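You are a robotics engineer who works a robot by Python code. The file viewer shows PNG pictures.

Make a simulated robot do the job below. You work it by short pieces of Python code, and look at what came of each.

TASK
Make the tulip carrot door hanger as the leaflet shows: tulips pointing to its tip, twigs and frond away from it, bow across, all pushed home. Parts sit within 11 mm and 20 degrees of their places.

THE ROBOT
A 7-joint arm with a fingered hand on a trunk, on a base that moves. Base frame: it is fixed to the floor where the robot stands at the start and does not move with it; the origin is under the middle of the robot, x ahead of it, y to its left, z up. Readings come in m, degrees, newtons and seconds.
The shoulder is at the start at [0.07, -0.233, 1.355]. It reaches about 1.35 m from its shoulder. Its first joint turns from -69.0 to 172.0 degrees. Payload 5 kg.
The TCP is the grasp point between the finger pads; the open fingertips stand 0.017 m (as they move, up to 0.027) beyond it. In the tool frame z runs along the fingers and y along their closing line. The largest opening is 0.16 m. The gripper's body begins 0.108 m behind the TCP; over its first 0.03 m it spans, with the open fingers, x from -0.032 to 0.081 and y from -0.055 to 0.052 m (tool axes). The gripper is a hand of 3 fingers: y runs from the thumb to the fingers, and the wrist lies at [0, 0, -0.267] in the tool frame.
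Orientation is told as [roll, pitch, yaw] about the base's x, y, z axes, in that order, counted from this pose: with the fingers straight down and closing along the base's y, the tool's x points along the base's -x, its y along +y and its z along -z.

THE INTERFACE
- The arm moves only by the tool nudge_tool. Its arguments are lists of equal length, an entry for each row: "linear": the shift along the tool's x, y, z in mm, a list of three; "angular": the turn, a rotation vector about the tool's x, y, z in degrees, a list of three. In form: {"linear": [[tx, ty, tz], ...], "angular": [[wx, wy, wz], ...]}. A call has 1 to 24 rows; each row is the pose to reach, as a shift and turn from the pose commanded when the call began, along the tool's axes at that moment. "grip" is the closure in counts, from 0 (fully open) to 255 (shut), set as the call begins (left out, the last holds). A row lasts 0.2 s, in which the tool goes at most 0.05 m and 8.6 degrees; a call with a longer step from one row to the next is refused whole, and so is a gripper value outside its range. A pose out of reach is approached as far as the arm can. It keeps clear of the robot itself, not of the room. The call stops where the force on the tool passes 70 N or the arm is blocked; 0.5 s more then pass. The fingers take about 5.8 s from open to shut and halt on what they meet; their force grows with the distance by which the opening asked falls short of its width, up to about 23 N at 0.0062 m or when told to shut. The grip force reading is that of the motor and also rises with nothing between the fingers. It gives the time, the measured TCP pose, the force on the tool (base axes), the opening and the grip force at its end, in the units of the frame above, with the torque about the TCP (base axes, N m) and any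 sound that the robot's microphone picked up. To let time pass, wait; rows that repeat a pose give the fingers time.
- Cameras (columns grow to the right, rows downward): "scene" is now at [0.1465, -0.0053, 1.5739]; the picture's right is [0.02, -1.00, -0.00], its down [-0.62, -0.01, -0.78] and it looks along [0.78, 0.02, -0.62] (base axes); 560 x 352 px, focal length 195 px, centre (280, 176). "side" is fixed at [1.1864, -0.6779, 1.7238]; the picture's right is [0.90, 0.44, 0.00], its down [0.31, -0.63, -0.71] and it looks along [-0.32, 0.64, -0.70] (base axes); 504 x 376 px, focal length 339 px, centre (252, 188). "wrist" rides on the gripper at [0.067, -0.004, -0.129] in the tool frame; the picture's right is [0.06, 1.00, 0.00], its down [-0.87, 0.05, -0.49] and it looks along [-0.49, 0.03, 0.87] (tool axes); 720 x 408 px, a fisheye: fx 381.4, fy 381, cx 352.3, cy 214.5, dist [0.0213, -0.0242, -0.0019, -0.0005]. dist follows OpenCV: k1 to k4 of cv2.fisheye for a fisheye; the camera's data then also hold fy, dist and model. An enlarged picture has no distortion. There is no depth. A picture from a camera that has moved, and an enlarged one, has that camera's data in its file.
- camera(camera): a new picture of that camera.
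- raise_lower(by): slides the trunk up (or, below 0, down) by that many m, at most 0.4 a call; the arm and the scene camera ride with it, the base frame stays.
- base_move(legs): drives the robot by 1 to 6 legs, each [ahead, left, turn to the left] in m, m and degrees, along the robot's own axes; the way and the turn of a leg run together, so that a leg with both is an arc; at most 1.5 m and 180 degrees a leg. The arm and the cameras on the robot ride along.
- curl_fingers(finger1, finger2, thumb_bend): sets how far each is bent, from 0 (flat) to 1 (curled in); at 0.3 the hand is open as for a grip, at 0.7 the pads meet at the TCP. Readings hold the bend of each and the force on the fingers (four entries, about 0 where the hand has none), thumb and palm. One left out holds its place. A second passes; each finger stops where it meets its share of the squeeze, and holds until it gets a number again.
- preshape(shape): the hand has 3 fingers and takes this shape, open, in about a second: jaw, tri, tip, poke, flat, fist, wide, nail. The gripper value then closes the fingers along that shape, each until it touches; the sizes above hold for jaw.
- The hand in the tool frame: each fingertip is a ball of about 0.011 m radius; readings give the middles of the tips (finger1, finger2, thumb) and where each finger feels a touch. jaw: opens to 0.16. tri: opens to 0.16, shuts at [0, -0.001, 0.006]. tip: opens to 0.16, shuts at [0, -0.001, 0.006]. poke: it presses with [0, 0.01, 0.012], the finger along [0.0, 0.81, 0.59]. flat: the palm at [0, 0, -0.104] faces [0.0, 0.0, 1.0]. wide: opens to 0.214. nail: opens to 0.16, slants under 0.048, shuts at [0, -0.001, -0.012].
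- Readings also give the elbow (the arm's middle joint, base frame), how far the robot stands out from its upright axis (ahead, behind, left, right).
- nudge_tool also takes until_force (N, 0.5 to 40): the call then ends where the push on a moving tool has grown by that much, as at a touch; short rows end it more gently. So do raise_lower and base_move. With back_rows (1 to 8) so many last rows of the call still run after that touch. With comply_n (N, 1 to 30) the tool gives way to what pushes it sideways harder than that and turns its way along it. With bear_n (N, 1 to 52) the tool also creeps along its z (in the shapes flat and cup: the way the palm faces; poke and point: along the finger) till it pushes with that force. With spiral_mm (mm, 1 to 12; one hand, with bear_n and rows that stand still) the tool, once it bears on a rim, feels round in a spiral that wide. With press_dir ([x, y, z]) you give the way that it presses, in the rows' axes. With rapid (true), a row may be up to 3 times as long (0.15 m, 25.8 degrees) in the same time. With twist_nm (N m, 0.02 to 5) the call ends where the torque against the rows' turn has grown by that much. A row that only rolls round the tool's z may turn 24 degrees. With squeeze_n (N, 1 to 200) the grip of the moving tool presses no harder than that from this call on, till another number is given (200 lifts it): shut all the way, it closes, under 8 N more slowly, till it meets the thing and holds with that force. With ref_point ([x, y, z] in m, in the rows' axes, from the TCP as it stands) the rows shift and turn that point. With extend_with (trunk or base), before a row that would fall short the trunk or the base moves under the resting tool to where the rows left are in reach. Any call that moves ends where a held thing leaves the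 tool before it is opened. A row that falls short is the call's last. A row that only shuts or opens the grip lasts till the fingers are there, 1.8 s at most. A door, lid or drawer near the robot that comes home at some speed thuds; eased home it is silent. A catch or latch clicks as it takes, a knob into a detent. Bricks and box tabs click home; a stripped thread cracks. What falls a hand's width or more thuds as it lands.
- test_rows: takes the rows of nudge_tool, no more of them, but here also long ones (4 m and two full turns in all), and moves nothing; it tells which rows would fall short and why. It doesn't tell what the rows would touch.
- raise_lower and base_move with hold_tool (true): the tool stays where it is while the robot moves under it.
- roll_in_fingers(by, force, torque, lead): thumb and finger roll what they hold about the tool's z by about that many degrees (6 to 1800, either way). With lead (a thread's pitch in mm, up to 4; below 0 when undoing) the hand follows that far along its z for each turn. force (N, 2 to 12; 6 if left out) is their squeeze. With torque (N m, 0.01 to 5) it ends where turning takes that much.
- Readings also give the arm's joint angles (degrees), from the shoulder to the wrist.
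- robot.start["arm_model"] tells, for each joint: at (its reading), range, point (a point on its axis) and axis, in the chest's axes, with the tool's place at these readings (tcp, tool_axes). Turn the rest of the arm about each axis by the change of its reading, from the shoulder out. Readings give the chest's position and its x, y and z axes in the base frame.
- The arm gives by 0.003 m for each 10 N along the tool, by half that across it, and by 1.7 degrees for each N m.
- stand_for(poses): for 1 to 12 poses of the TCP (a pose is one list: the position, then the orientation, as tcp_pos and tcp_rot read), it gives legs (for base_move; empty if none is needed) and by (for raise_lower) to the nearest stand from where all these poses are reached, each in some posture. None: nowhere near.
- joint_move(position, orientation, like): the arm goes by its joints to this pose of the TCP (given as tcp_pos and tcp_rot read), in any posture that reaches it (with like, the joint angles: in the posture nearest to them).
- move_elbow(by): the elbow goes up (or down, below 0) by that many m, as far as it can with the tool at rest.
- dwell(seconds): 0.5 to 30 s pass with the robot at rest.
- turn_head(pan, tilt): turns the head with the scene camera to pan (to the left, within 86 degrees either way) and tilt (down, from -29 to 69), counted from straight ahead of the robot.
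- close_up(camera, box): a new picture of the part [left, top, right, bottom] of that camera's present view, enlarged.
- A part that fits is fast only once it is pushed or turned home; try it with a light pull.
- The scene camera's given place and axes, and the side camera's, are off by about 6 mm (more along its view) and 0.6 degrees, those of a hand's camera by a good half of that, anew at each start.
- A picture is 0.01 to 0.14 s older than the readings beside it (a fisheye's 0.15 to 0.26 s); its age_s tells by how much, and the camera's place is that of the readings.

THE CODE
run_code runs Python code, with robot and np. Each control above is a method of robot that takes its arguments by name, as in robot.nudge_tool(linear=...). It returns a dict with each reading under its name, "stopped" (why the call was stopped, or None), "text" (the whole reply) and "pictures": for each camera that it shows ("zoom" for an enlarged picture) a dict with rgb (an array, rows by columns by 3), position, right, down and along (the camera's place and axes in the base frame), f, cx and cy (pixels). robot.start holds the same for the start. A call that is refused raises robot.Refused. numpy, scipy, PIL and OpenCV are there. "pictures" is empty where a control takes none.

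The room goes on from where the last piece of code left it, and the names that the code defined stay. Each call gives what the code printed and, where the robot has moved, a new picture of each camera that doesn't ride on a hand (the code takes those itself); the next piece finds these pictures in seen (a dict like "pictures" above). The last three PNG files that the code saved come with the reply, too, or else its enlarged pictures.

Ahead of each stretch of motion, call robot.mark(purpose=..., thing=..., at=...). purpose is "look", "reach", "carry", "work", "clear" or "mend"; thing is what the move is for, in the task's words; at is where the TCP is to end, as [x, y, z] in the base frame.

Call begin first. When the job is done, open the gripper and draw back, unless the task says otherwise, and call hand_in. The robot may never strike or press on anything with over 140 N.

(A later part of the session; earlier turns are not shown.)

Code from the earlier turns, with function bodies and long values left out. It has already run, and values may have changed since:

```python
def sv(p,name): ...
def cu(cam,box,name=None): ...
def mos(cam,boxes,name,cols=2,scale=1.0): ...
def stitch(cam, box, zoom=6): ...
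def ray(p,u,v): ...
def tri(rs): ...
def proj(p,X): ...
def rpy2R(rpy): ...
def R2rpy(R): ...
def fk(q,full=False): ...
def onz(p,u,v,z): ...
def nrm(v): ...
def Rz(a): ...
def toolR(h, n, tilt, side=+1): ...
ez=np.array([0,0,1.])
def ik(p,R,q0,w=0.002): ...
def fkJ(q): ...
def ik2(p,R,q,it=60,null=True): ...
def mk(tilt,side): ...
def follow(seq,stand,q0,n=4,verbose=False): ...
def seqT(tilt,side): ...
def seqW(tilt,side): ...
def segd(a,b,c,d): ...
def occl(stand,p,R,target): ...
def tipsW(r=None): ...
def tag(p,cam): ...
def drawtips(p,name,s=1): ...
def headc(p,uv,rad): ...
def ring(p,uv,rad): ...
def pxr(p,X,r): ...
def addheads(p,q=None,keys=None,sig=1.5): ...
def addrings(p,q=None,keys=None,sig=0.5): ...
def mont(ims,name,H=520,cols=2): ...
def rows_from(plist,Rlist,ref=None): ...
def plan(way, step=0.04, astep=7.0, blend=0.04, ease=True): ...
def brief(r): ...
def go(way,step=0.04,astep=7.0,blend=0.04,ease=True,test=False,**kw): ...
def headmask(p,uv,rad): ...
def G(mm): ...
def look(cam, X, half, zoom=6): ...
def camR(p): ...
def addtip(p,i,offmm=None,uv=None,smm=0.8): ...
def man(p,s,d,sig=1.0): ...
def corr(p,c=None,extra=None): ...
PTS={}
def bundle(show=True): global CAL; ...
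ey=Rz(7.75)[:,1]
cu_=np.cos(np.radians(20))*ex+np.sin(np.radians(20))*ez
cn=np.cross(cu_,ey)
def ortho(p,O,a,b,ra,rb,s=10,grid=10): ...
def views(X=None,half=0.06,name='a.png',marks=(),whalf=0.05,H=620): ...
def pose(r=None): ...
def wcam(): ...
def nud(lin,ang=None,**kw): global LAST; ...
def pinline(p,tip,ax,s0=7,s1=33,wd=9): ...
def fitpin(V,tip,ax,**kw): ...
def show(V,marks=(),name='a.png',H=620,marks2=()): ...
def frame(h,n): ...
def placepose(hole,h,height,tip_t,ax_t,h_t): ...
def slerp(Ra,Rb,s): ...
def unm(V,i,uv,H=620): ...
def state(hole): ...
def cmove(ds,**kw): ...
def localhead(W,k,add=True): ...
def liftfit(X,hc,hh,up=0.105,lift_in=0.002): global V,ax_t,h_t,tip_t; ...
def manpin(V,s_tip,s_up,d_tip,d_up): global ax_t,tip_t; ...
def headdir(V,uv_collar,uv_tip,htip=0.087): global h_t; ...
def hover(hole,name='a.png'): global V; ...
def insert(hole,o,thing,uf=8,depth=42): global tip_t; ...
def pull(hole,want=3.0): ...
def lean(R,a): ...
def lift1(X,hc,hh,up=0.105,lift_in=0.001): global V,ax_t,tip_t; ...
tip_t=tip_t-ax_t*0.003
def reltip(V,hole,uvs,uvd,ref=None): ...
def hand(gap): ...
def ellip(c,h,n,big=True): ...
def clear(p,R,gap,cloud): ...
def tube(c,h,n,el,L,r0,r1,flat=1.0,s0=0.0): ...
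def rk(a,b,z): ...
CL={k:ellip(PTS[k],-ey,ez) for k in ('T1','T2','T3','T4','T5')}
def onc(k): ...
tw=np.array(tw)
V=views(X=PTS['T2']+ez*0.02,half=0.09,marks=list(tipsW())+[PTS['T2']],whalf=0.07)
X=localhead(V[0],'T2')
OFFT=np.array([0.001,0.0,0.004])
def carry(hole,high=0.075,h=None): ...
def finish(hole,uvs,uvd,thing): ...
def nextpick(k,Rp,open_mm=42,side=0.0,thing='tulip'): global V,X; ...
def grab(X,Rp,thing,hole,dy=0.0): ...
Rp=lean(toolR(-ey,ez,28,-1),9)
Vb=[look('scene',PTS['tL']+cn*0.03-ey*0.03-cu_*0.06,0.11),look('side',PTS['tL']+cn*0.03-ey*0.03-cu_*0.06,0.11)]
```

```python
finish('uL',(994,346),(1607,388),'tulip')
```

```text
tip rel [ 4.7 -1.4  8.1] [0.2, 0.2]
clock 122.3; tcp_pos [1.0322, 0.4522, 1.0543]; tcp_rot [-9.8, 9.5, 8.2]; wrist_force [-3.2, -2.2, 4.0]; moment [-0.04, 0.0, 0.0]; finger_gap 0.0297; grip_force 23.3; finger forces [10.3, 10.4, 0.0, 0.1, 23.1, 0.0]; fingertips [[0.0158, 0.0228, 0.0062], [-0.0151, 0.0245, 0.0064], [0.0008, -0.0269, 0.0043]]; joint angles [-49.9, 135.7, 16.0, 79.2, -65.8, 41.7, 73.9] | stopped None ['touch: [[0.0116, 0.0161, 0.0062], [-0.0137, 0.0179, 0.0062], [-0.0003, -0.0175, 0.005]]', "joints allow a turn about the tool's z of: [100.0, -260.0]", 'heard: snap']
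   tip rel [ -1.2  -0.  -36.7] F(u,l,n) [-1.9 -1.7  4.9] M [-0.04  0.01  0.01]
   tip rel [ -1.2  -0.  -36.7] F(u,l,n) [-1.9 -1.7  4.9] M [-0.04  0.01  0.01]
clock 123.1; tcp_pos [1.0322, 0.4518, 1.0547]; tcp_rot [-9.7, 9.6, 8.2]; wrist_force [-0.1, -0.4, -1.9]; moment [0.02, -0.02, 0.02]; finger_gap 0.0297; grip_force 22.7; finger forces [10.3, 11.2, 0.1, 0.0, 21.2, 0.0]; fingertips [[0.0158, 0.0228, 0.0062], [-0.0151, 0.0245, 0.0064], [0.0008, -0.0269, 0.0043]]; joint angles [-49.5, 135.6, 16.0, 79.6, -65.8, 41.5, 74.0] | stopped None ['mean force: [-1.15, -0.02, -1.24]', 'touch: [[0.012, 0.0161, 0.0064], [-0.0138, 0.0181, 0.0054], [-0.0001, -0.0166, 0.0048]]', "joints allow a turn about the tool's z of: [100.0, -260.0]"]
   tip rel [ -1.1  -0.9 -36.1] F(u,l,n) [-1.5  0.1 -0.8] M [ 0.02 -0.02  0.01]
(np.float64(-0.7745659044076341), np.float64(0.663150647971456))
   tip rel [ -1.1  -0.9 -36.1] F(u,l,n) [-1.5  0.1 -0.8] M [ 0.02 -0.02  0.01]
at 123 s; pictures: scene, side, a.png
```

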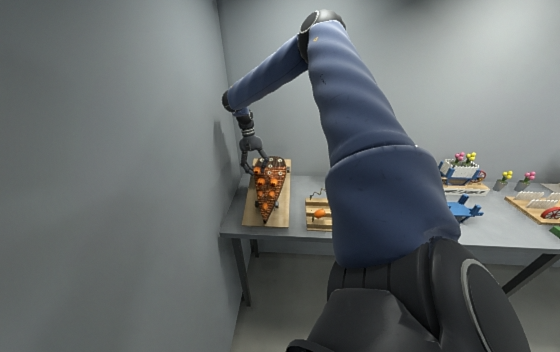

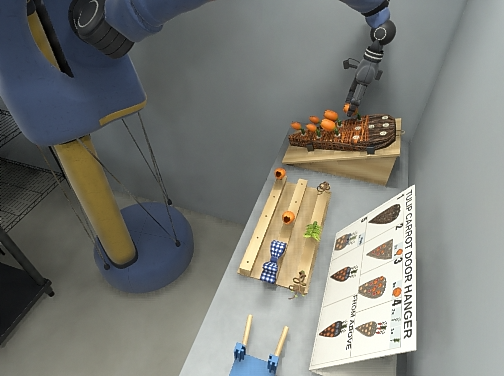

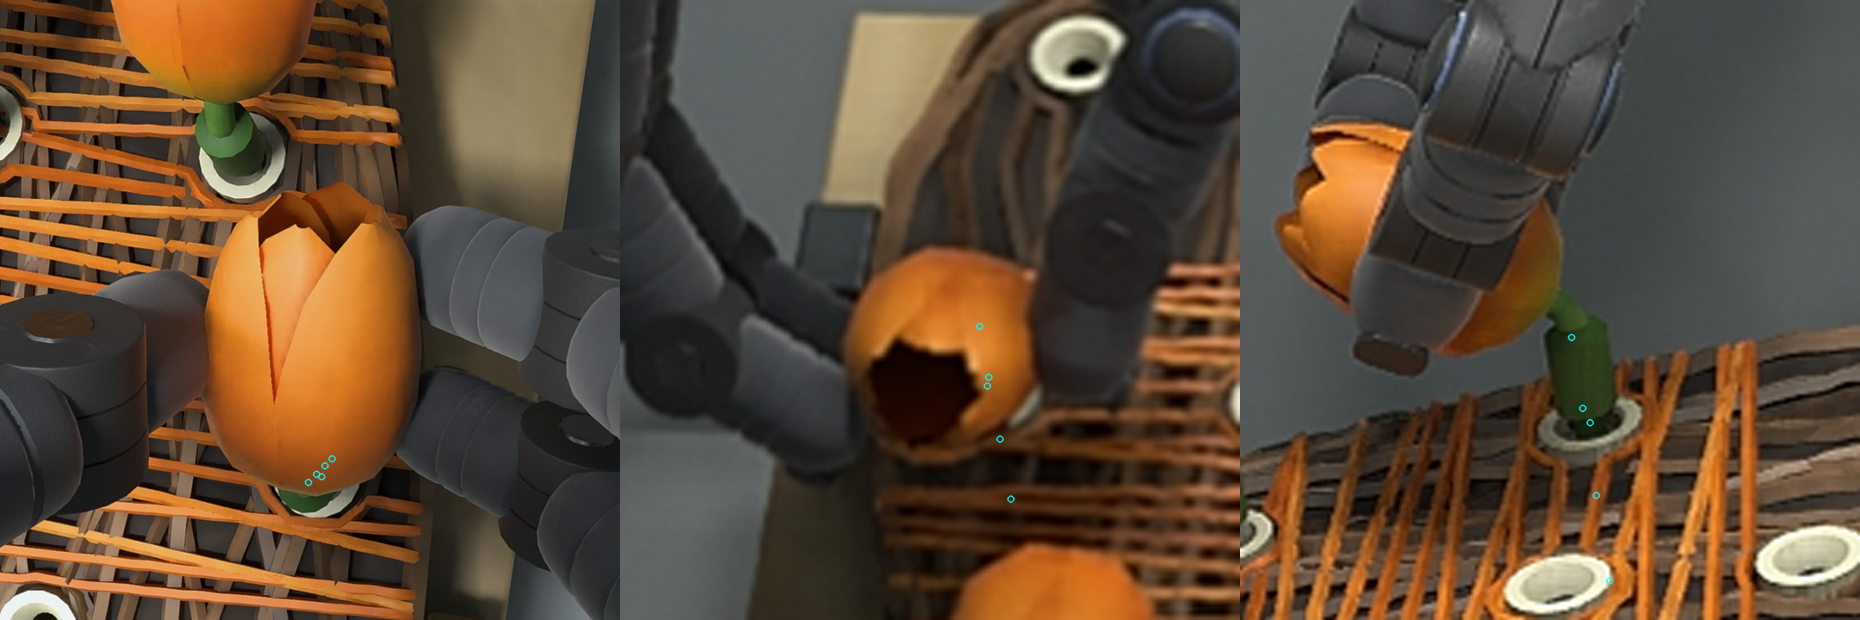

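```python
cmove([[0,0,1.5]]*3);state('uL')
def caps(c,h,n):
    a=np.cos(np.radians(30))*h+np.sin(np.radians(30))*n;b=np.cross(n,h);d=np.cross(a,b)
    s=np.linspace(-27,28,28);r=np.interp(s,[-27,-24,-19,-13,0,10,20,28],[5,12,17.5,19.5,19.5,18.5,16,11])
    ph=np.linspace(0,2*np.pi,40)
    return np.array([c+(si*a+ri*(np.cos(f)*b+np.sin(f)*d))/1000 for si,ri in zip(s,r) for f in ph])
R2=lean(toolR(-cu_,cn,32,-1),-9);print('calib',clear(onc('tR')-R2@np.array([0.001,0,0.0025]),R2,36,caps(onc('tL'),-cu_,cn)))
CL['frond2']=tube(rk(1058.7,-152,924),-ey,ez,30,0.125,0.02,0.026,0.25,0.25)
for a in (-16,-19,-22,-25,-28):
    R2=lean(toolR(-cu_,cn,30,-1),a);R1=lean(toolR(-ey,ez,30,-1),a)
    print(a,[clear(onc('uM')-R2@OFFT,R2,g_,caps(onc('uL'),-cu_,cn)) for g_ in (31,39)],'front',clear(onc('uM')-R2@OFFT,R2,39,caps(onc('tR'),-cu_,cn)),'frond',clear(PTS['T5']-R1@OFFT,R1,44,CL['frond']),clear(PTS['T5']-R1@OFFT,R1,44,CL['frond2']),
      'tw1',min(clear(PTS['T5']-R1@OFFT-R1[:,2]*s,R1,44,CL['tw1']) for s in (0,.02,.04,.06,.09)),'palm',(PTS['T5']-R1[:,2]*0.14-R1[:,1]*0.06).round(3))
```

```text
clock 123.8; tcp_pos [1.0319, 0.4514, 1.055]; tcp_rot [-9.7, 9.6, 8.2]; wrist_force [0.8, 1.3, -5.0]; moment [0.06, -0.02, 0.03]; finger_gap 0.0297; grip_force 22.9; finger forces [10.1, 10.9, 0.0, 0.0, 20.3, 0.0]; fingertips [[0.0158, 0.0228, 0.0062], [-0.0151, 0.0245, 0.0064], [0.0008, -0.0269, 0.0043]]; joint angles [-49.4, 135.6, 16.0, 79.7, -65.9, 41.4, 74.1] | stopped None ['mean force: [0.1, -0.24, -4.87]', 'touch: [[0.0121, 0.0158, 0.0057], [-0.0144, 0.0185, 0.0059], [0.0, -0.0177, 0.0052]]', "joints allow a turn about the tool's z of: [100.0, -260.0]"]
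   tip rel [ -1.1  -1.  -35.8] F(u,l,n) [-1.6 -0.3 -4.6] M [ 0.06 -0.03  0.01]
calib -0.6
-16 [3.5, 1.5] front 27.0 frond 3.2 6.1 tw1 46.8 palm [1.082 0.027 1.051]
-19 [5.3, 2.9] front 26.5 frond 1.5 4.2 tw1 47.0 palm [1.088 0.025 1.046]
-22 [6.8, 3.7] front 26.1 frond -0.5 2.2 tw1 46.9 palm [1.094 0.023 1.041]
-25 [7.5, 4.4] front 25.9 frond -2.5 0.2 tw1 47.1 palm [1.1   0.021 1.036]
-28 [8.2, 5.5] front 25.5 frond -5.0 -2.5 tw1 47.2 palm [1.106 0.019 1.031]
at 124 s; pictures: scene, side
```

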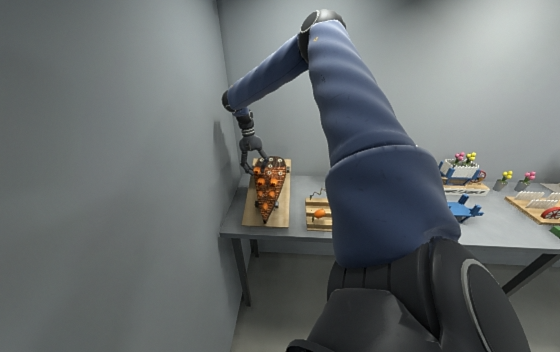

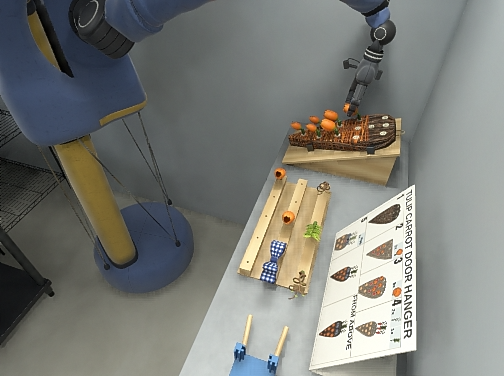

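```python
Rp=lean(toolR(-ey,ez,30,-1),-22)
nextpick('T1',Rp,44,side=0)
```

```text
clock 126.0; tcp_pos [1.0308, 0.4531, 1.0546]; tcp_rot [-9.8, 9.5, 8.1]; wrist_force [0.2, 0.5, -0.4]; moment [0.0, 0.01, 0.02]; finger_gap 0.0436; grip_force 0.1; finger forces [0.0, 0.1, 0.0, 0.0, 0.0, 0.1]; fingertips [[0.0147, 0.0317, 0.0057], [-0.0147, 0.0337, 0.0071], [-0.0001, -0.0342, 0.0044]]; joint angles [-49.6, 135.7, 16.0, 79.5, -65.9, 41.6, 74.0] | stopped None ["joints allow a turn about the tool's z of: [100.0, -260.0]"]
   forces after opening [0.0, 0.1, 0.0, 0.0, 0.0, 0.1]
18 every row is in reach
fingertips at the last pose, as now bent (base frame): [[0.88, 0.136, 0.999], [0.875, 0.162, 0.984], [0.941, 0.145, 0.971]]
clock 130.0; tcp_pos [0.9101, 0.1492, 0.9855]; tcp_rot [21.8, 29.9, 97.2]; wrist_force [-0.2, -0.2, -0.1]; moment [0.0, -0.05, 0.01]; finger_gap 0.0432; grip_force 0.1; finger forces [0.0, 0.0, 0.0, 0.1, 0.0, 0.0]; fingertips [[0.0147, 0.0317, 0.0057], [-0.0147, 0.0337, 0.0071], [-0.0001, -0.0342, 0.0044]]; joint angles [-38.8, 131.7, -10.1, 104.5, -63.9, 39.2, -8.1] | stopped None ["joints allow a turn about the tool's z of: [180.0, -170.0]"]
   err mm [-0.6 -0.2 -1.9] deg [ 0.2 -0.1 -0.5]
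local-global mm [-1.  -1.1  0. ]
at 130 s; pictures: scene, side, a.png
```

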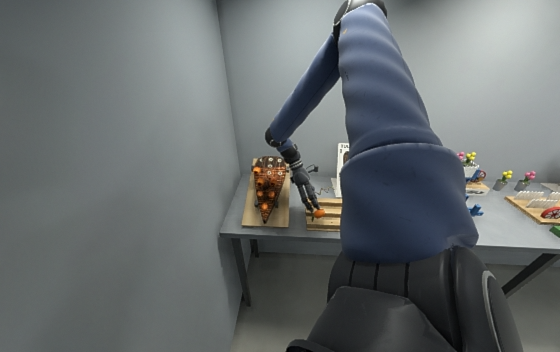

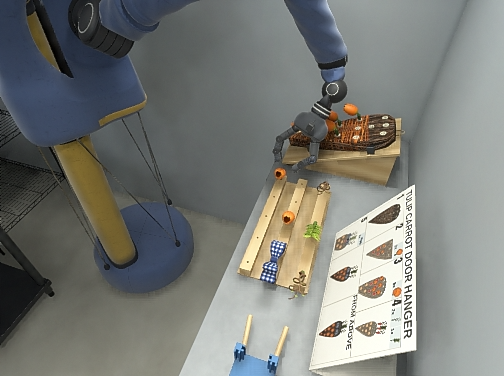

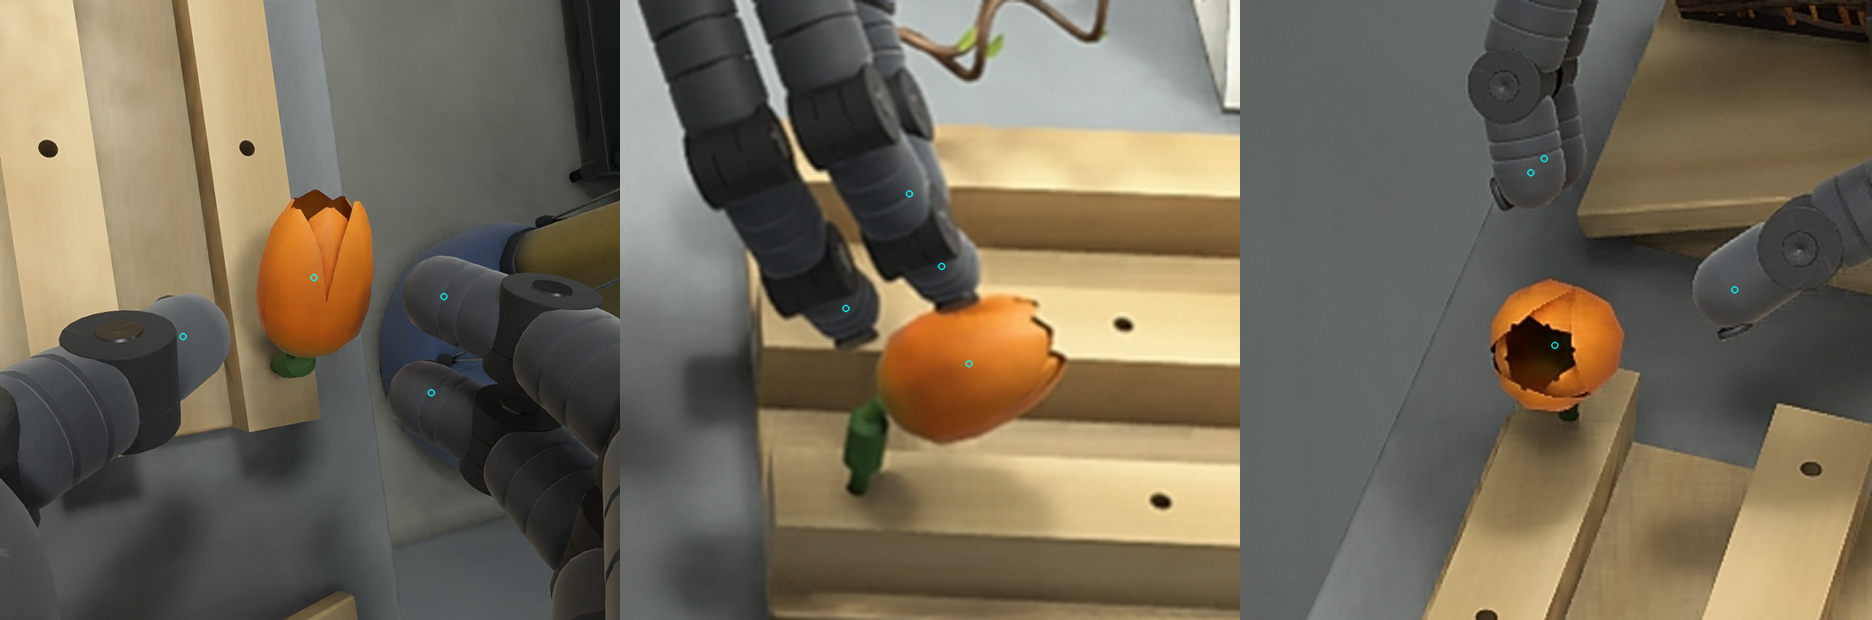

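```python
grab(X*.7+PTS['T1']*.3,Rp,'tulip','uM')
```

```text
clock 131.2; tcp_pos [0.8973, 0.1264, 0.9519]; tcp_rot [22.0, 29.9, 97.8]; wrist_force [0.2, 0.1, -0.6]; moment [-0.01, 0.0, -0.02]; finger_gap 0.0432; grip_force 0.2; finger forces [0.1, 0.0, 0.0, 0.0, 0.0, 0.0]; fingertips [[0.0147, 0.0317, 0.0057], [-0.0147, 0.0337, 0.0071], [-0.0001, -0.0342, 0.0044]]; joint angles [-39.9, 129.1, -10.7, 106.5, -62.3, 35.2, -6.7] | stopped None ["joints allow a turn about the tool's z of: [180.0, -170.0]"]
   err mm [0.9 0.1 0.6] deg [0.1 0.  0.1]
clock 132.5; tcp_pos [0.8973, 0.1263, 0.952]; tcp_rot [22.1, 29.9, 98.0]; wrist_force [-0.5, 0.5, -0.9]; moment [0.02, 0.1, 0.02]; finger_gap 0.031; grip_force 22.3; finger forces [9.5, 10.4, 0.1, 0.0, 19.5, 0.0]; fingertips [[0.0152, 0.0242, 0.0061], [-0.014, 0.0258, 0.007], [0.0006, -0.0243, 0.0041]]; joint angles [-39.9, 129.1, -10.7, 106.5, -62.3, 35.2, -6.8] | stopped None ['mean force: [-0.25, -0.05, 0.05]', 'touch: [[0.0128, 0.018, 0.0062], [-0.0153, 0.0191, 0.008], [0.0, -0.0163, 0.0029]]', "joints allow a turn about the tool's z of: [180.0, -170.0]"]
clock 134.5; tcp_pos [0.8972, 0.1279, 1.0623]; tcp_rot [22.0, 29.8, 97.8]; wrist_force [-0.4, -0.2, 0.1]; moment [0.03, 0.0, 0.01]; finger_gap 0.0311; grip_force 23.3; finger forces [9.4, 10.9, 0.1, 0.0, 20.6, 0.1]; fingertips [[0.0152, 0.0242, 0.0061], [-0.0156, 0.0262, 0.0058], [0.0006, -0.0243, 0.0041]]; joint angles [-28.5, 134.6, -16.0, 109.2, -66.9, 41.6, -11.2] | stopped None ['touch: [[0.0132, 0.0184, 0.0068], [-0.0149, 0.0179, 0.0068], [-0.0008, -0.017, 0.0029]]', "joints allow a turn about the tool's z of: [180.0, -160.0]"]
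   err mm [ 0.4  1.6 -0.3] deg [ 0.1 -0.1 -0.1]
(57, 5.8, np.float64(1.0))
in hand [-0.0635 -0.0215  0.056 ] [ 0.498   0.3606 -0.7886] nominal [-0.0635 -0.0206  0.0564] [ 0.4985  0.326  -0.8033]
at 135 s; pictures: scene, side, a.png
```

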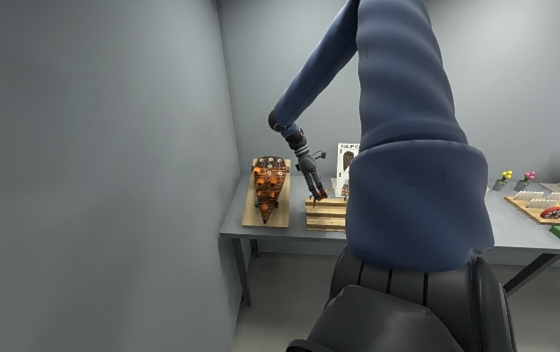

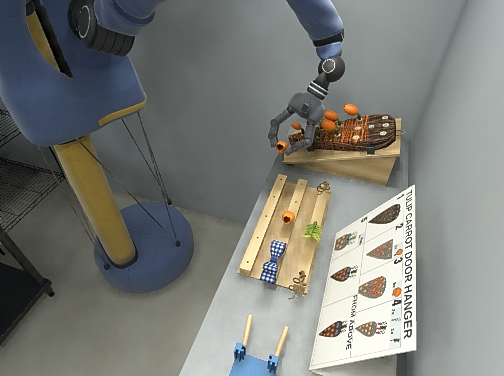

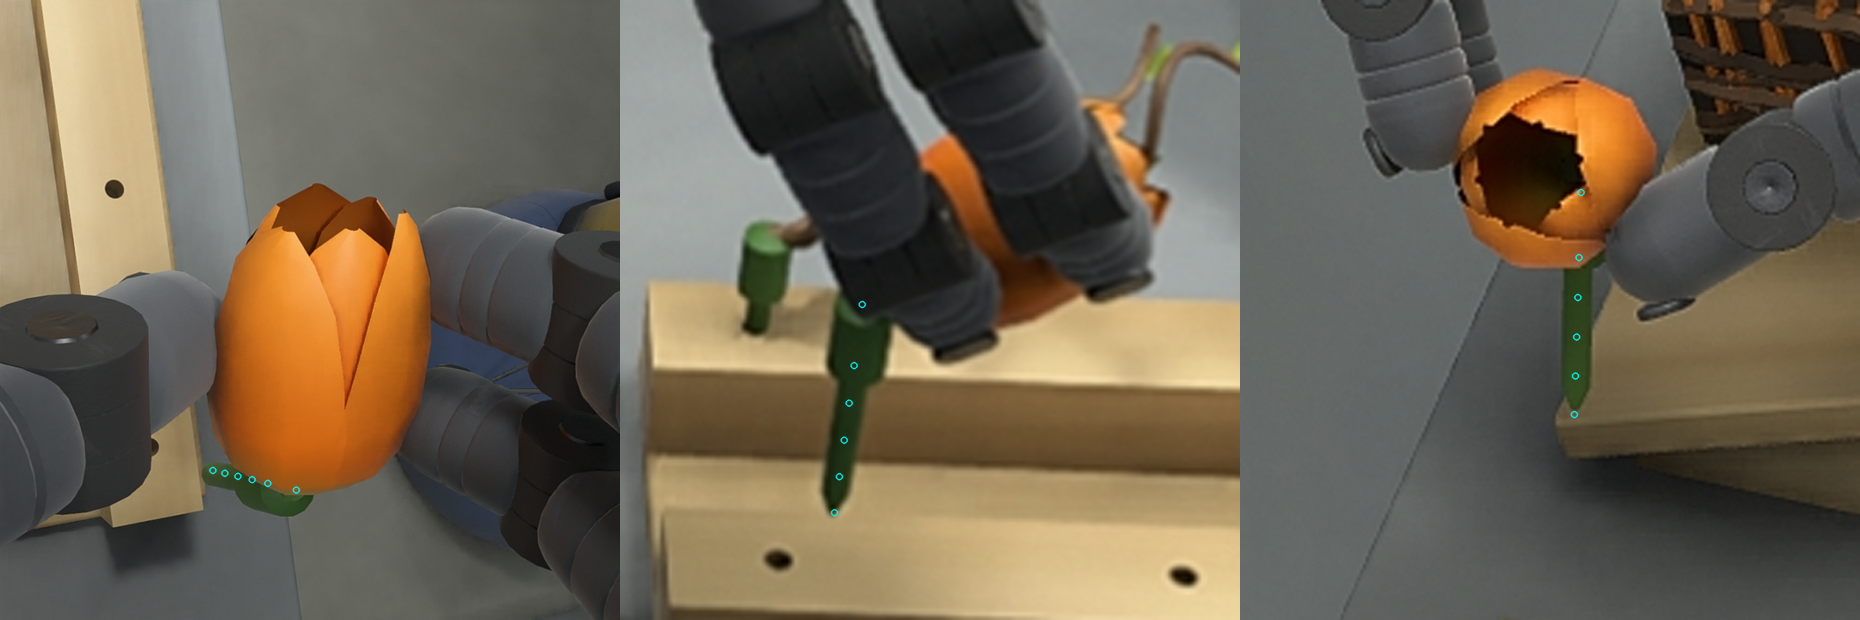

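```python
manpin(V,(832,516),(850,395),(1575,411),(1578,280));headdir(V,(286,488),(332,212),0.095)
carry('uM',0.068)
```

```text
in hand [-0.0639 -0.0217  0.056 ] [ 0.5074  0.3614 -0.7823] [0.5, 0.5]
collar off [ 0.3 -1.8 -0.6] h_t [ 0.8617 -0.2127  0.4606] 0.04681313188139514
17 every row is in reach
fingertips at the last pose, as now bent (base frame): [[1.005, 0.41, 1.105], [1.034, 0.415, 1.1], [1.023, 0.366, 1.084]]
clock 138.7; tcp_pos [1.0221, 0.3883, 1.0969]; tcp_rot [24.4, 10.5, 7.8]; wrist_force [0.0, 0.9, 0.3]; moment [0.02, 0.02, 0.03]; finger_gap 0.0311; grip_force 23.3; finger forces [9.3, 10.9, 0.1, 0.0, 20.7, 0.0]; fingertips [[0.0152, 0.0242, 0.0061], [-0.0156, 0.0262, 0.0058], [0.0006, -0.0243, 0.0041]]; joint angles [-13.5, 106.3, 3.5, 94.8, -57.1, 33.0, 75.1] | stopped None ['touch: [[0.0138, 0.0175, 0.0069], [-0.0149, 0.0182, 0.0076], [0.0006, -0.0171, 0.003]]', "joints allow a turn about the tool's z of: [100.0, -290.0]"]
   err mm [-1.4  0.2 -1.1] deg [-0.3  0.   0.1]
   tip rel [-1.8  0.1  9.4] F(u,l,n) [0.2 0.9 0.2] M [0.03 0.02 0.02]
at 139 s; pictures: scene, side, a.png
```

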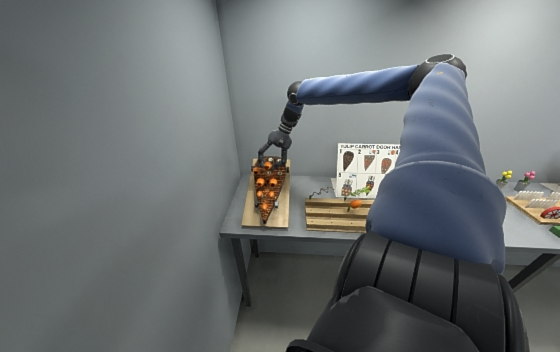

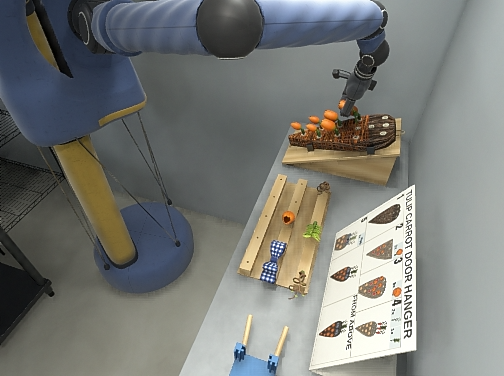

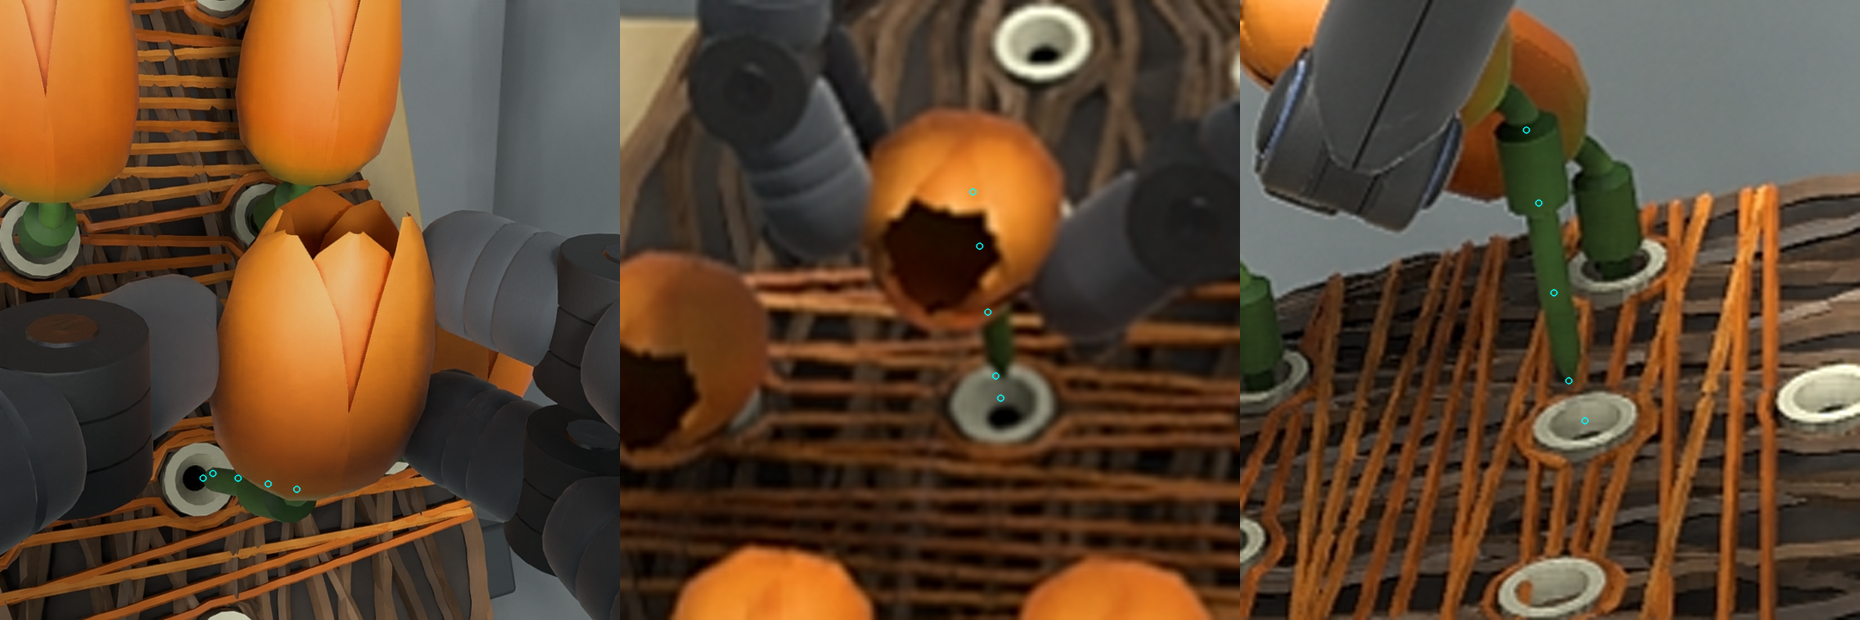

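```python
def finish(hole,uvs,uvd,thing):
    o=reltip(V,hole,uvs,uvd)
    assert np.abs(o[:2]).max()<6 and 5<o[2]<18
    sn,s=insert(hole,o,thing,depth=44)
    if sn: print(pull(hole,3.8))
    hover(hole)
finish('uM',(1002,380),(1572,386),'tulip')
```

```text
tip rel [-1.  -0.7  8.6] [0.0, 0.0]
clock 142.2; tcp_pos [1.0396, 0.391, 1.0525]; tcp_rot [24.6, 10.6, 7.9]; wrist_force [-2.1, -1.1, 2.9]; moment [-0.02, 0.04, 0.02]; finger_gap 0.031; grip_force 23.2; finger forces [10.1, 11.1, 0.0, 0.0, 21.2, 0.1]; fingertips [[0.0152, 0.0242, 0.0061], [-0.0156, 0.0262, 0.0058], [0.0006, -0.0243, 0.0041]]; joint angles [-21.1, 106.5, 5.6, 92.1, -52.4, 33.1, 74.3] | stopped stopped in row 14: the force on the tool changed by as much as was asked; the commanded pose now lies on the row's line, as far along as the tool got ['touch: [[0.0128, 0.0178, 0.0065], [-0.0152, 0.0175, 0.0073], [-0.0009, -0.0164, 0.0033]]', "joints allow a turn about the tool's z of: [100.0, -290.0]", 'heard: snap', "stopped in row 14: the force on the tool changed by as much as was asked; the commanded pose now lies on the row's line, as far along as the tool got"]
   tip rel [  0.2  -0.2 -38.9] F(u,l,n) [-1.1 -0.8  3.5] M [-0.01  0.04  0.02]
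   tip rel [  0.2  -0.2 -38.9] F(u,l,n) [-1.1 -0.8  3.5] M [-0.01  0.04  0.02]
clock 143.1; tcp_pos [1.0394, 0.391, 1.053]; tcp_rot [24.5, 10.6, 7.8]; wrist_force [4.1, -0.8, -5.8]; moment [-0.04, 0.02, -0.01]; finger_gap 0.0311; grip_force 22.7; finger forces [8.3, 9.6, 0.0, 0.0, 21.0, 0.1]; fingertips [[0.0152, 0.0242, 0.0061], [-0.0156, 0.0262, 0.0058], [0.0005, -0.026, 0.0041]]; joint angles [-20.5, 106.4, 5.4, 92.4, -52.7, 32.8, 74.4] | stopped None ['mean force: [3.32, -0.55, -4.49]', 'touch: [[0.0127, 0.0169, 0.0066], [-0.015, 0.0176, 0.0069], [-0.0009, -0.0172, 0.003]]', "joints allow a turn about the tool's z of: [100.0, -290.0]"]
   tip rel [  0.2  -0.4 -38.4] F(u,l,n) [ 1.5 -1.  -5.3] M [-0.04  0.03  0.  ]
(np.float64(-5.318987952873213), np.float64(0.5000717546689444))
   tip rel [  0.2  -0.4 -38.4] F(u,l,n) [ 1.5 -1.  -5.3] M [-0.04  0.03  0.  ]
at 143 s; pictures: scene, side, a.png
```

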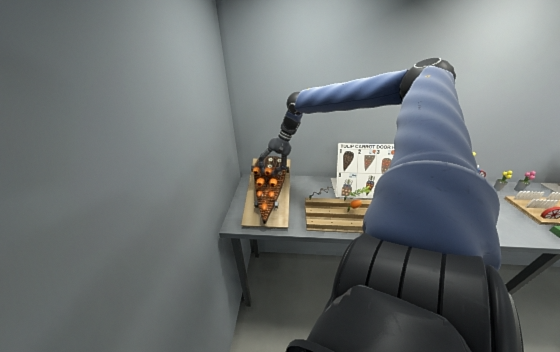

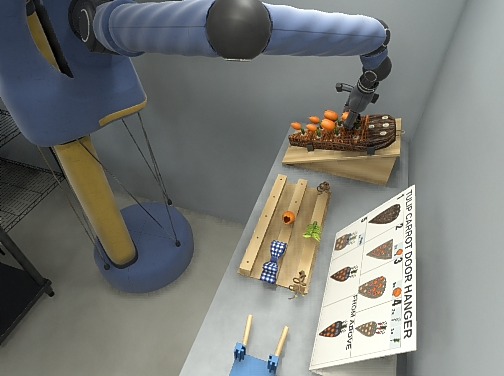

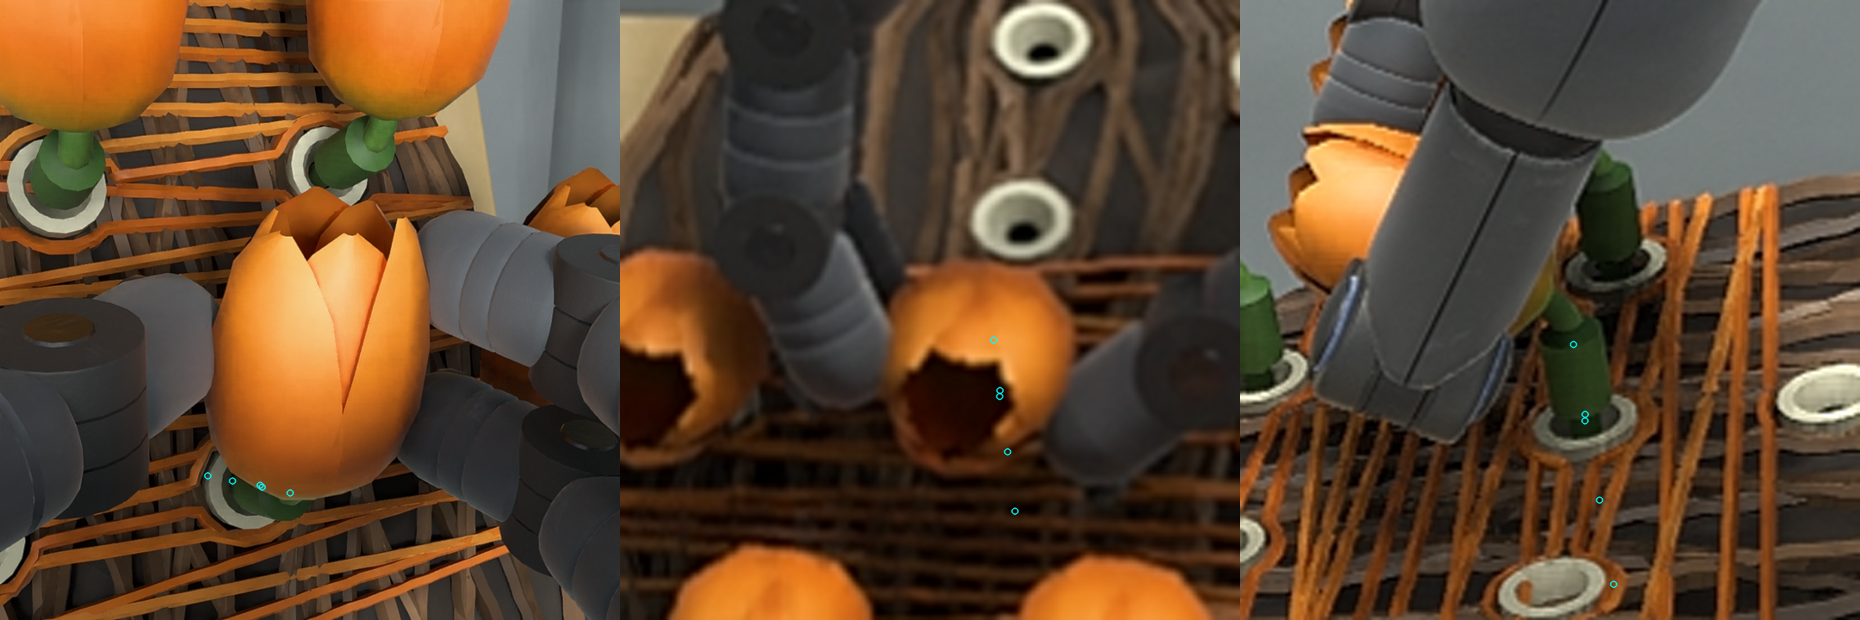

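```python
Rp=lean(toolR(-ey,ez,30,-1),-19)
nextpick('T5',Rp,39,side=-1.2)
WT5=tag(cu('wrist',[30,0,438,408]),'wrist');sv(WT5,'b.png')
```

```text
clock 144.0; tcp_pos [1.0388, 0.3894, 1.0561]; tcp_rot [24.6, 10.5, 7.7]; wrist_force [-0.9, 0.0, -1.0]; moment [0.0, 0.01, 0.02]; finger_gap 0.0358; grip_force 0.1; finger forces [0.0, 0.0, 0.0, 0.0, 0.0, 0.0]; fingertips [[0.0141, 0.0275, 0.0068], [-0.0154, 0.0297, 0.0068], [-0.0003, -0.0287, 0.0042]]; joint angles [-20.2, 106.3, 5.2, 92.3, -52.9, 32.9, 74.1] | stopped None ["joints allow a turn about the tool's z of: [100.0, -290.0]"]
   forces after opening [0.0, 0.0, 0.0, 0.0, 0.0, 0.0]
clock 145.4; tcp_pos [1.0473, 0.3757, 1.0869]; tcp_rot [24.6, 10.5, 7.7]; wrist_force [-0.2, 0.0, 0.2]; moment [0.0, 0.01, 0.0]; finger_gap 0.0384; grip_force 0.0; finger forces [0.0, 0.1, 0.1, 0.0, 0.0, 0.0]; fingertips [[0.0142, 0.029, 0.0065], [-0.0154, 0.0297, 0.0068], [0.0001, -0.0312, 0.0045]]; joint angles [-15.1, 106.5, 2.9, 91.7, -56.4, 34.4, 72.4] | stopped None ["joints allow a turn about the tool's z of: [100.0, -290.0]"]
   err mm [ 0.7  1.  -0.7] deg [ 0.  -0.1 -0. ]
18 every row is in reach
fingertips at the last pose, as now bent (base frame): [[0.979, -0.035, 0.999], [0.975, -0.01, 0.983], [1.035, -0.023, 0.975]]
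clock 150.2; tcp_pos [1.0045, -0.0212, 0.9895]; tcp_rot [19.3, 29.9, 97.7]; wrist_force [0.2, 0.6, -0.3]; moment [-0.03, 0.01, -0.03]; finger_gap 0.044; grip_force 0.1; finger forces [0.1, 0.1, 0.0, 0.0, 0.0, 0.1]; fingertips [[0.0154, 0.0316, 0.0076], [-0.0144, 0.0321, 0.0073], [0.0006, -0.0342, 0.0049]]; joint angles [-34.4, 132.6, -33.9, 99.1, -50.8, 37.2, -20.2] | stopped None ["joints allow a turn about the tool's z of: [200.0, -160.0]"]
   err mm [-2.5 -1.9  1. ] deg [ 0.1  0.3 -0.1]
local-global mm [-0.4 -0.5  0. ]
at 150 s; pictures: scene, side, a.png, b.png
```

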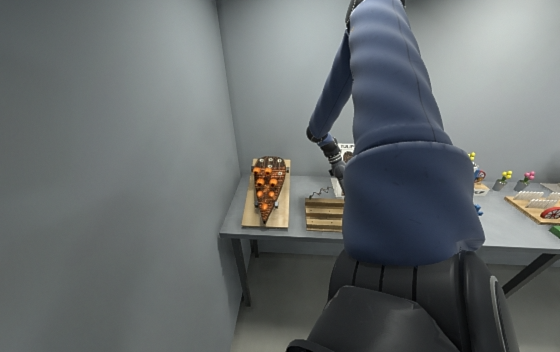

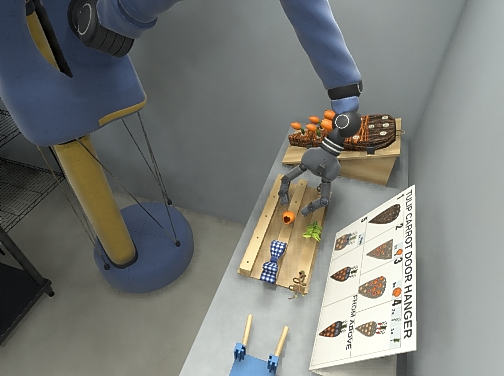

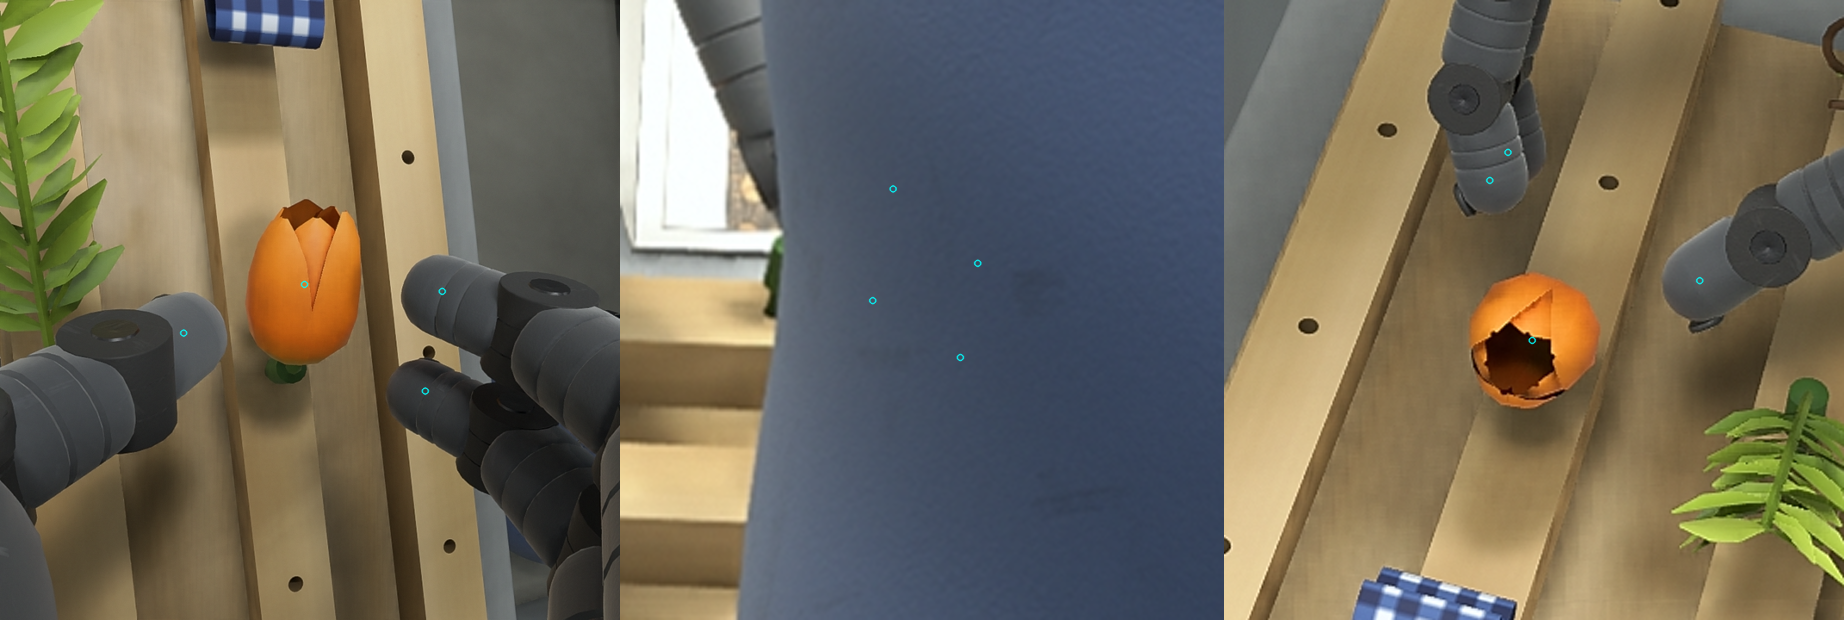

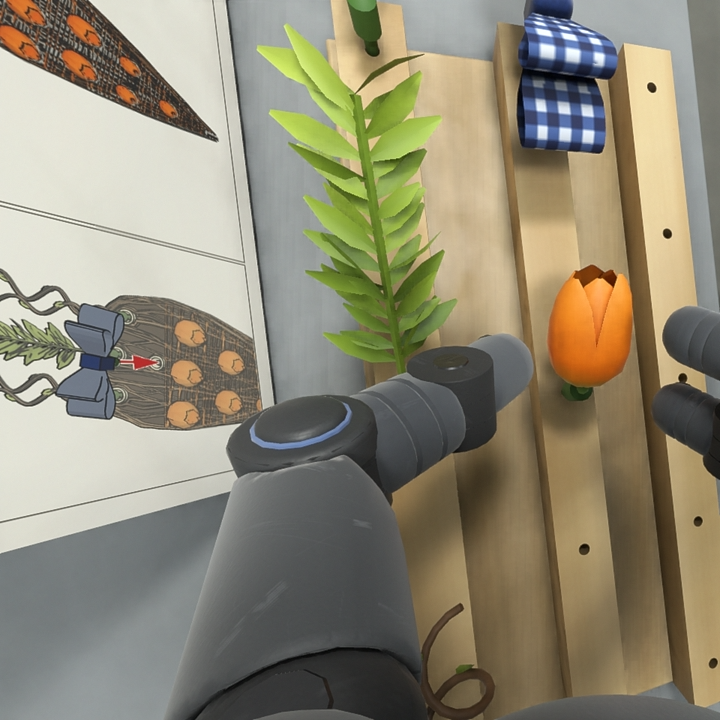

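```python
grab(X*.7+PTS['T5']*.3,Rp,'tulip','uR',dy=1.5)
```

```text
clock 151.4; tcp_pos [0.9971, -0.0412, 0.951]; tcp_rot [18.9, 29.9, 98.1]; wrist_force [0.1, -0.6, 0.4]; moment [-0.02, 0.02, -0.02]; finger_gap 0.044; grip_force 0.1; finger forces [0.1, 0.0, 0.1, 0.1, 0.1, 0.0]; fingertips [[0.0154, 0.0316, 0.0076], [-0.0144, 0.0321, 0.0073], [0.0006, -0.0342, 0.0049]]; joint angles [-35.5, 129.7, -34.0, 99.8, -49.4, 33.1, -19.3] | stopped None ["joints allow a turn about the tool's z of: [200.0, -170.0]"]
   err mm [ 3.7  0.8 -0.9] deg [ 0.1 -0.   0.4]
clock 152.7; tcp_pos [0.9936, -0.041, 0.9518]; tcp_rot [19.0, 29.9, 98.2]; wrist_force [-0.3, -0.5, 0.2]; moment [0.01, 0.11, 0.0]; finger_gap 0.0315; grip_force 20.5; finger forces [7.0, 8.1, 0.1, 0.1, 14.4, 0.0]; fingertips [[0.0149, 0.0242, 0.0058], [-0.015, 0.0244, 0.0063], [-0.0002, -0.0282, 0.0038]]; joint angles [-35.3, 129.7, -34.1, 100.1, -49.4, 33.0, -19.3] | stopped None ['mean force: [-0.51, -0.03, 0.25]', 'touch: [[0.0126, 0.0166, 0.0048], [-0.0143, 0.017, 0.0082], [-0.0008, -0.0181, 0.002]]', "joints allow a turn about the tool's z of: [200.0, -170.0]"]
clock 154.8; tcp_pos [0.9944, -0.0423, 1.0611]; tcp_rot [18.7, 29.9, 97.9]; wrist_force [0.1, -0.1, 0.6]; moment [0.0, -0.02, 0.01]; finger_gap 0.0311; grip_force 22.8; finger forces [10.1, 10.9, 0.0, 0.0, 20.9, 0.1]; fingertips [[0.0149, 0.0242, 0.0058], [-0.015, 0.0244, 0.0063], [0.0007, -0.0268, 0.004]]; joint angles [-25.0, 135.7, -39.1, 102.5, -54.9, 38.0, -24.8] | stopped None ['touch: [[0.012, 0.0168, 0.0052], [-0.0144, 0.0184, 0.0074], [0.0005, -0.0187, 0.0024]]', "joints allow a turn about the tool's z of: [200.0, -150.0]"]
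   err mm [ 0.7 -0.8 -1.3] deg [ 0.  -0.2 -0.1]
(44, 5.2, np.float64(1.0))
in hand [-0.0622 -0.0211  0.0566] [ 0.498   0.3002 -0.8136] nominal [-0.0622 -0.0201  0.0569] [ 0.4982  0.2814 -0.8201]
at 155 s; pictures: scene, side, a.png
```

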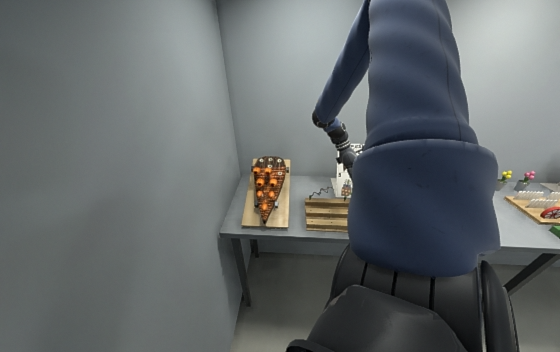

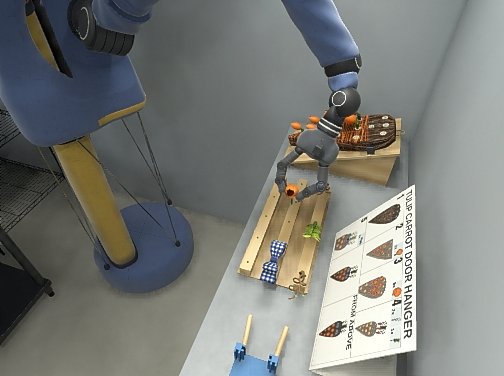

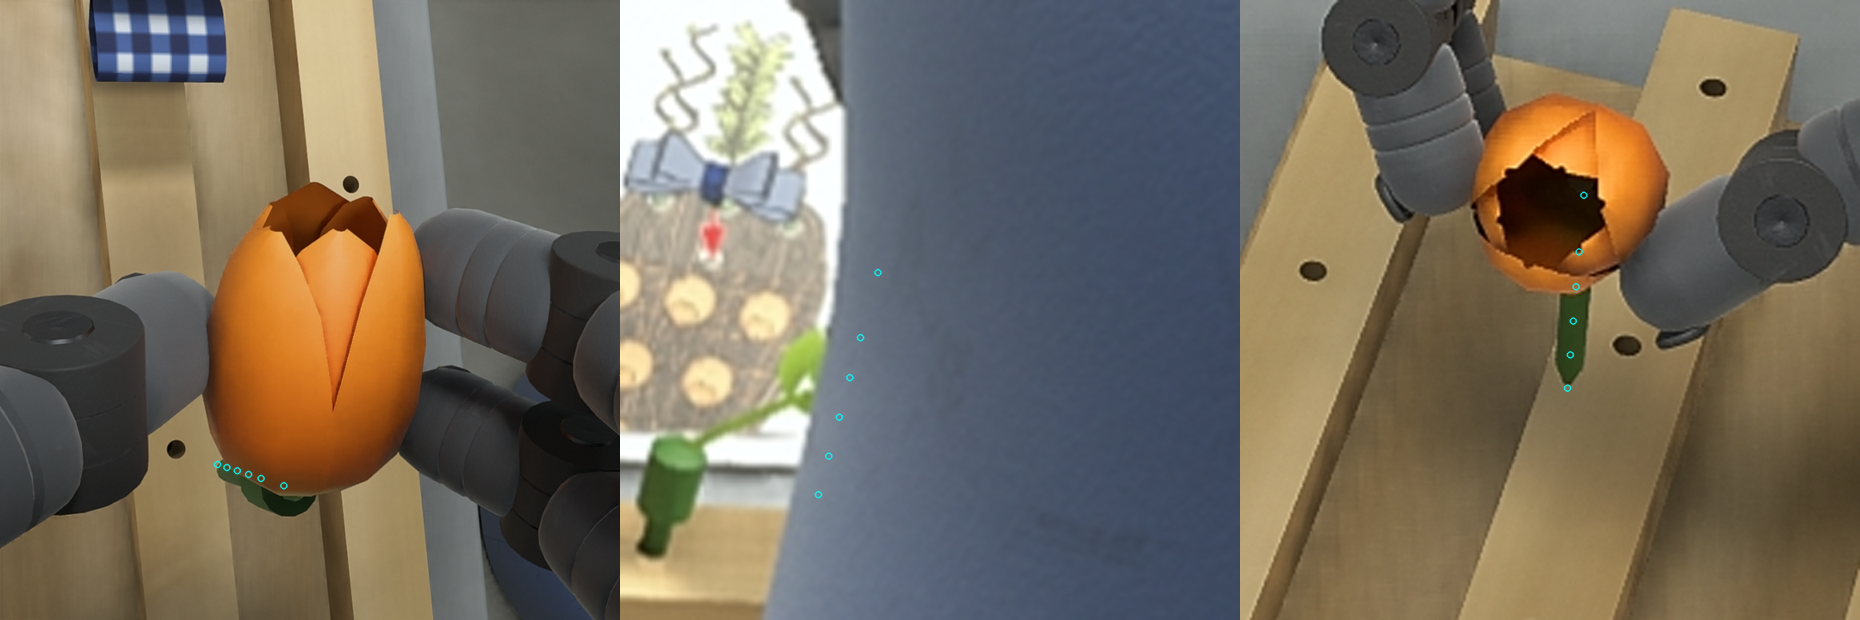

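```python
tip_t=tip_t+np.array([-0.0012,0.0006,-0.0005])
headdir(V,(288,489),(328,210),0.095)
carry('uR',0.055)
```

```text
collar off [0.4 0.3 0.4] h_t [ 0.8672 -0.1801  0.4643] 0.04748756192179632
17 every row is in reach
fingertips at the last pose, as now bent (base frame): [[1.014, 0.358, 1.102], [1.044, 0.362, 1.097], [1.032, 0.311, 1.084]]
clock 158.7; tcp_pos [1.0332, 0.3348, 1.0964]; tcp_rot [20.3, 10.2, 7.3]; wrist_force [-0.1, 0.1, -0.9]; moment [-0.02, 0.05, 0.04]; finger_gap 0.0311; grip_force 22.4; finger forces [10.2, 10.8, 0.0, 0.0, 20.9, 0.0]; fingertips [[0.0149, 0.0242, 0.0058], [-0.015, 0.0244, 0.0063], [0.0007, -0.0268, 0.004]]; joint angles [-5.9, 108.0, -5.8, 95.1, -60.0, 33.6, 71.8] | stopped None ['touch: [[0.0122, 0.0167, 0.0048], [-0.014, 0.0181, 0.0078], [-0.0001, -0.0173, 0.0025]]', "joints allow a turn about the tool's z of: [100.0, -280.0]"]
   err mm [ 2.1  0.8 -0.5] deg [-0.2  0.3 -0. ]
   tip rel [1.5 0.4 8.6] F(u,l,n) [-0.4  0.1 -0.8] M [0.   0.05 0.04]
at 159 s; pictures: scene, side, a.png
```

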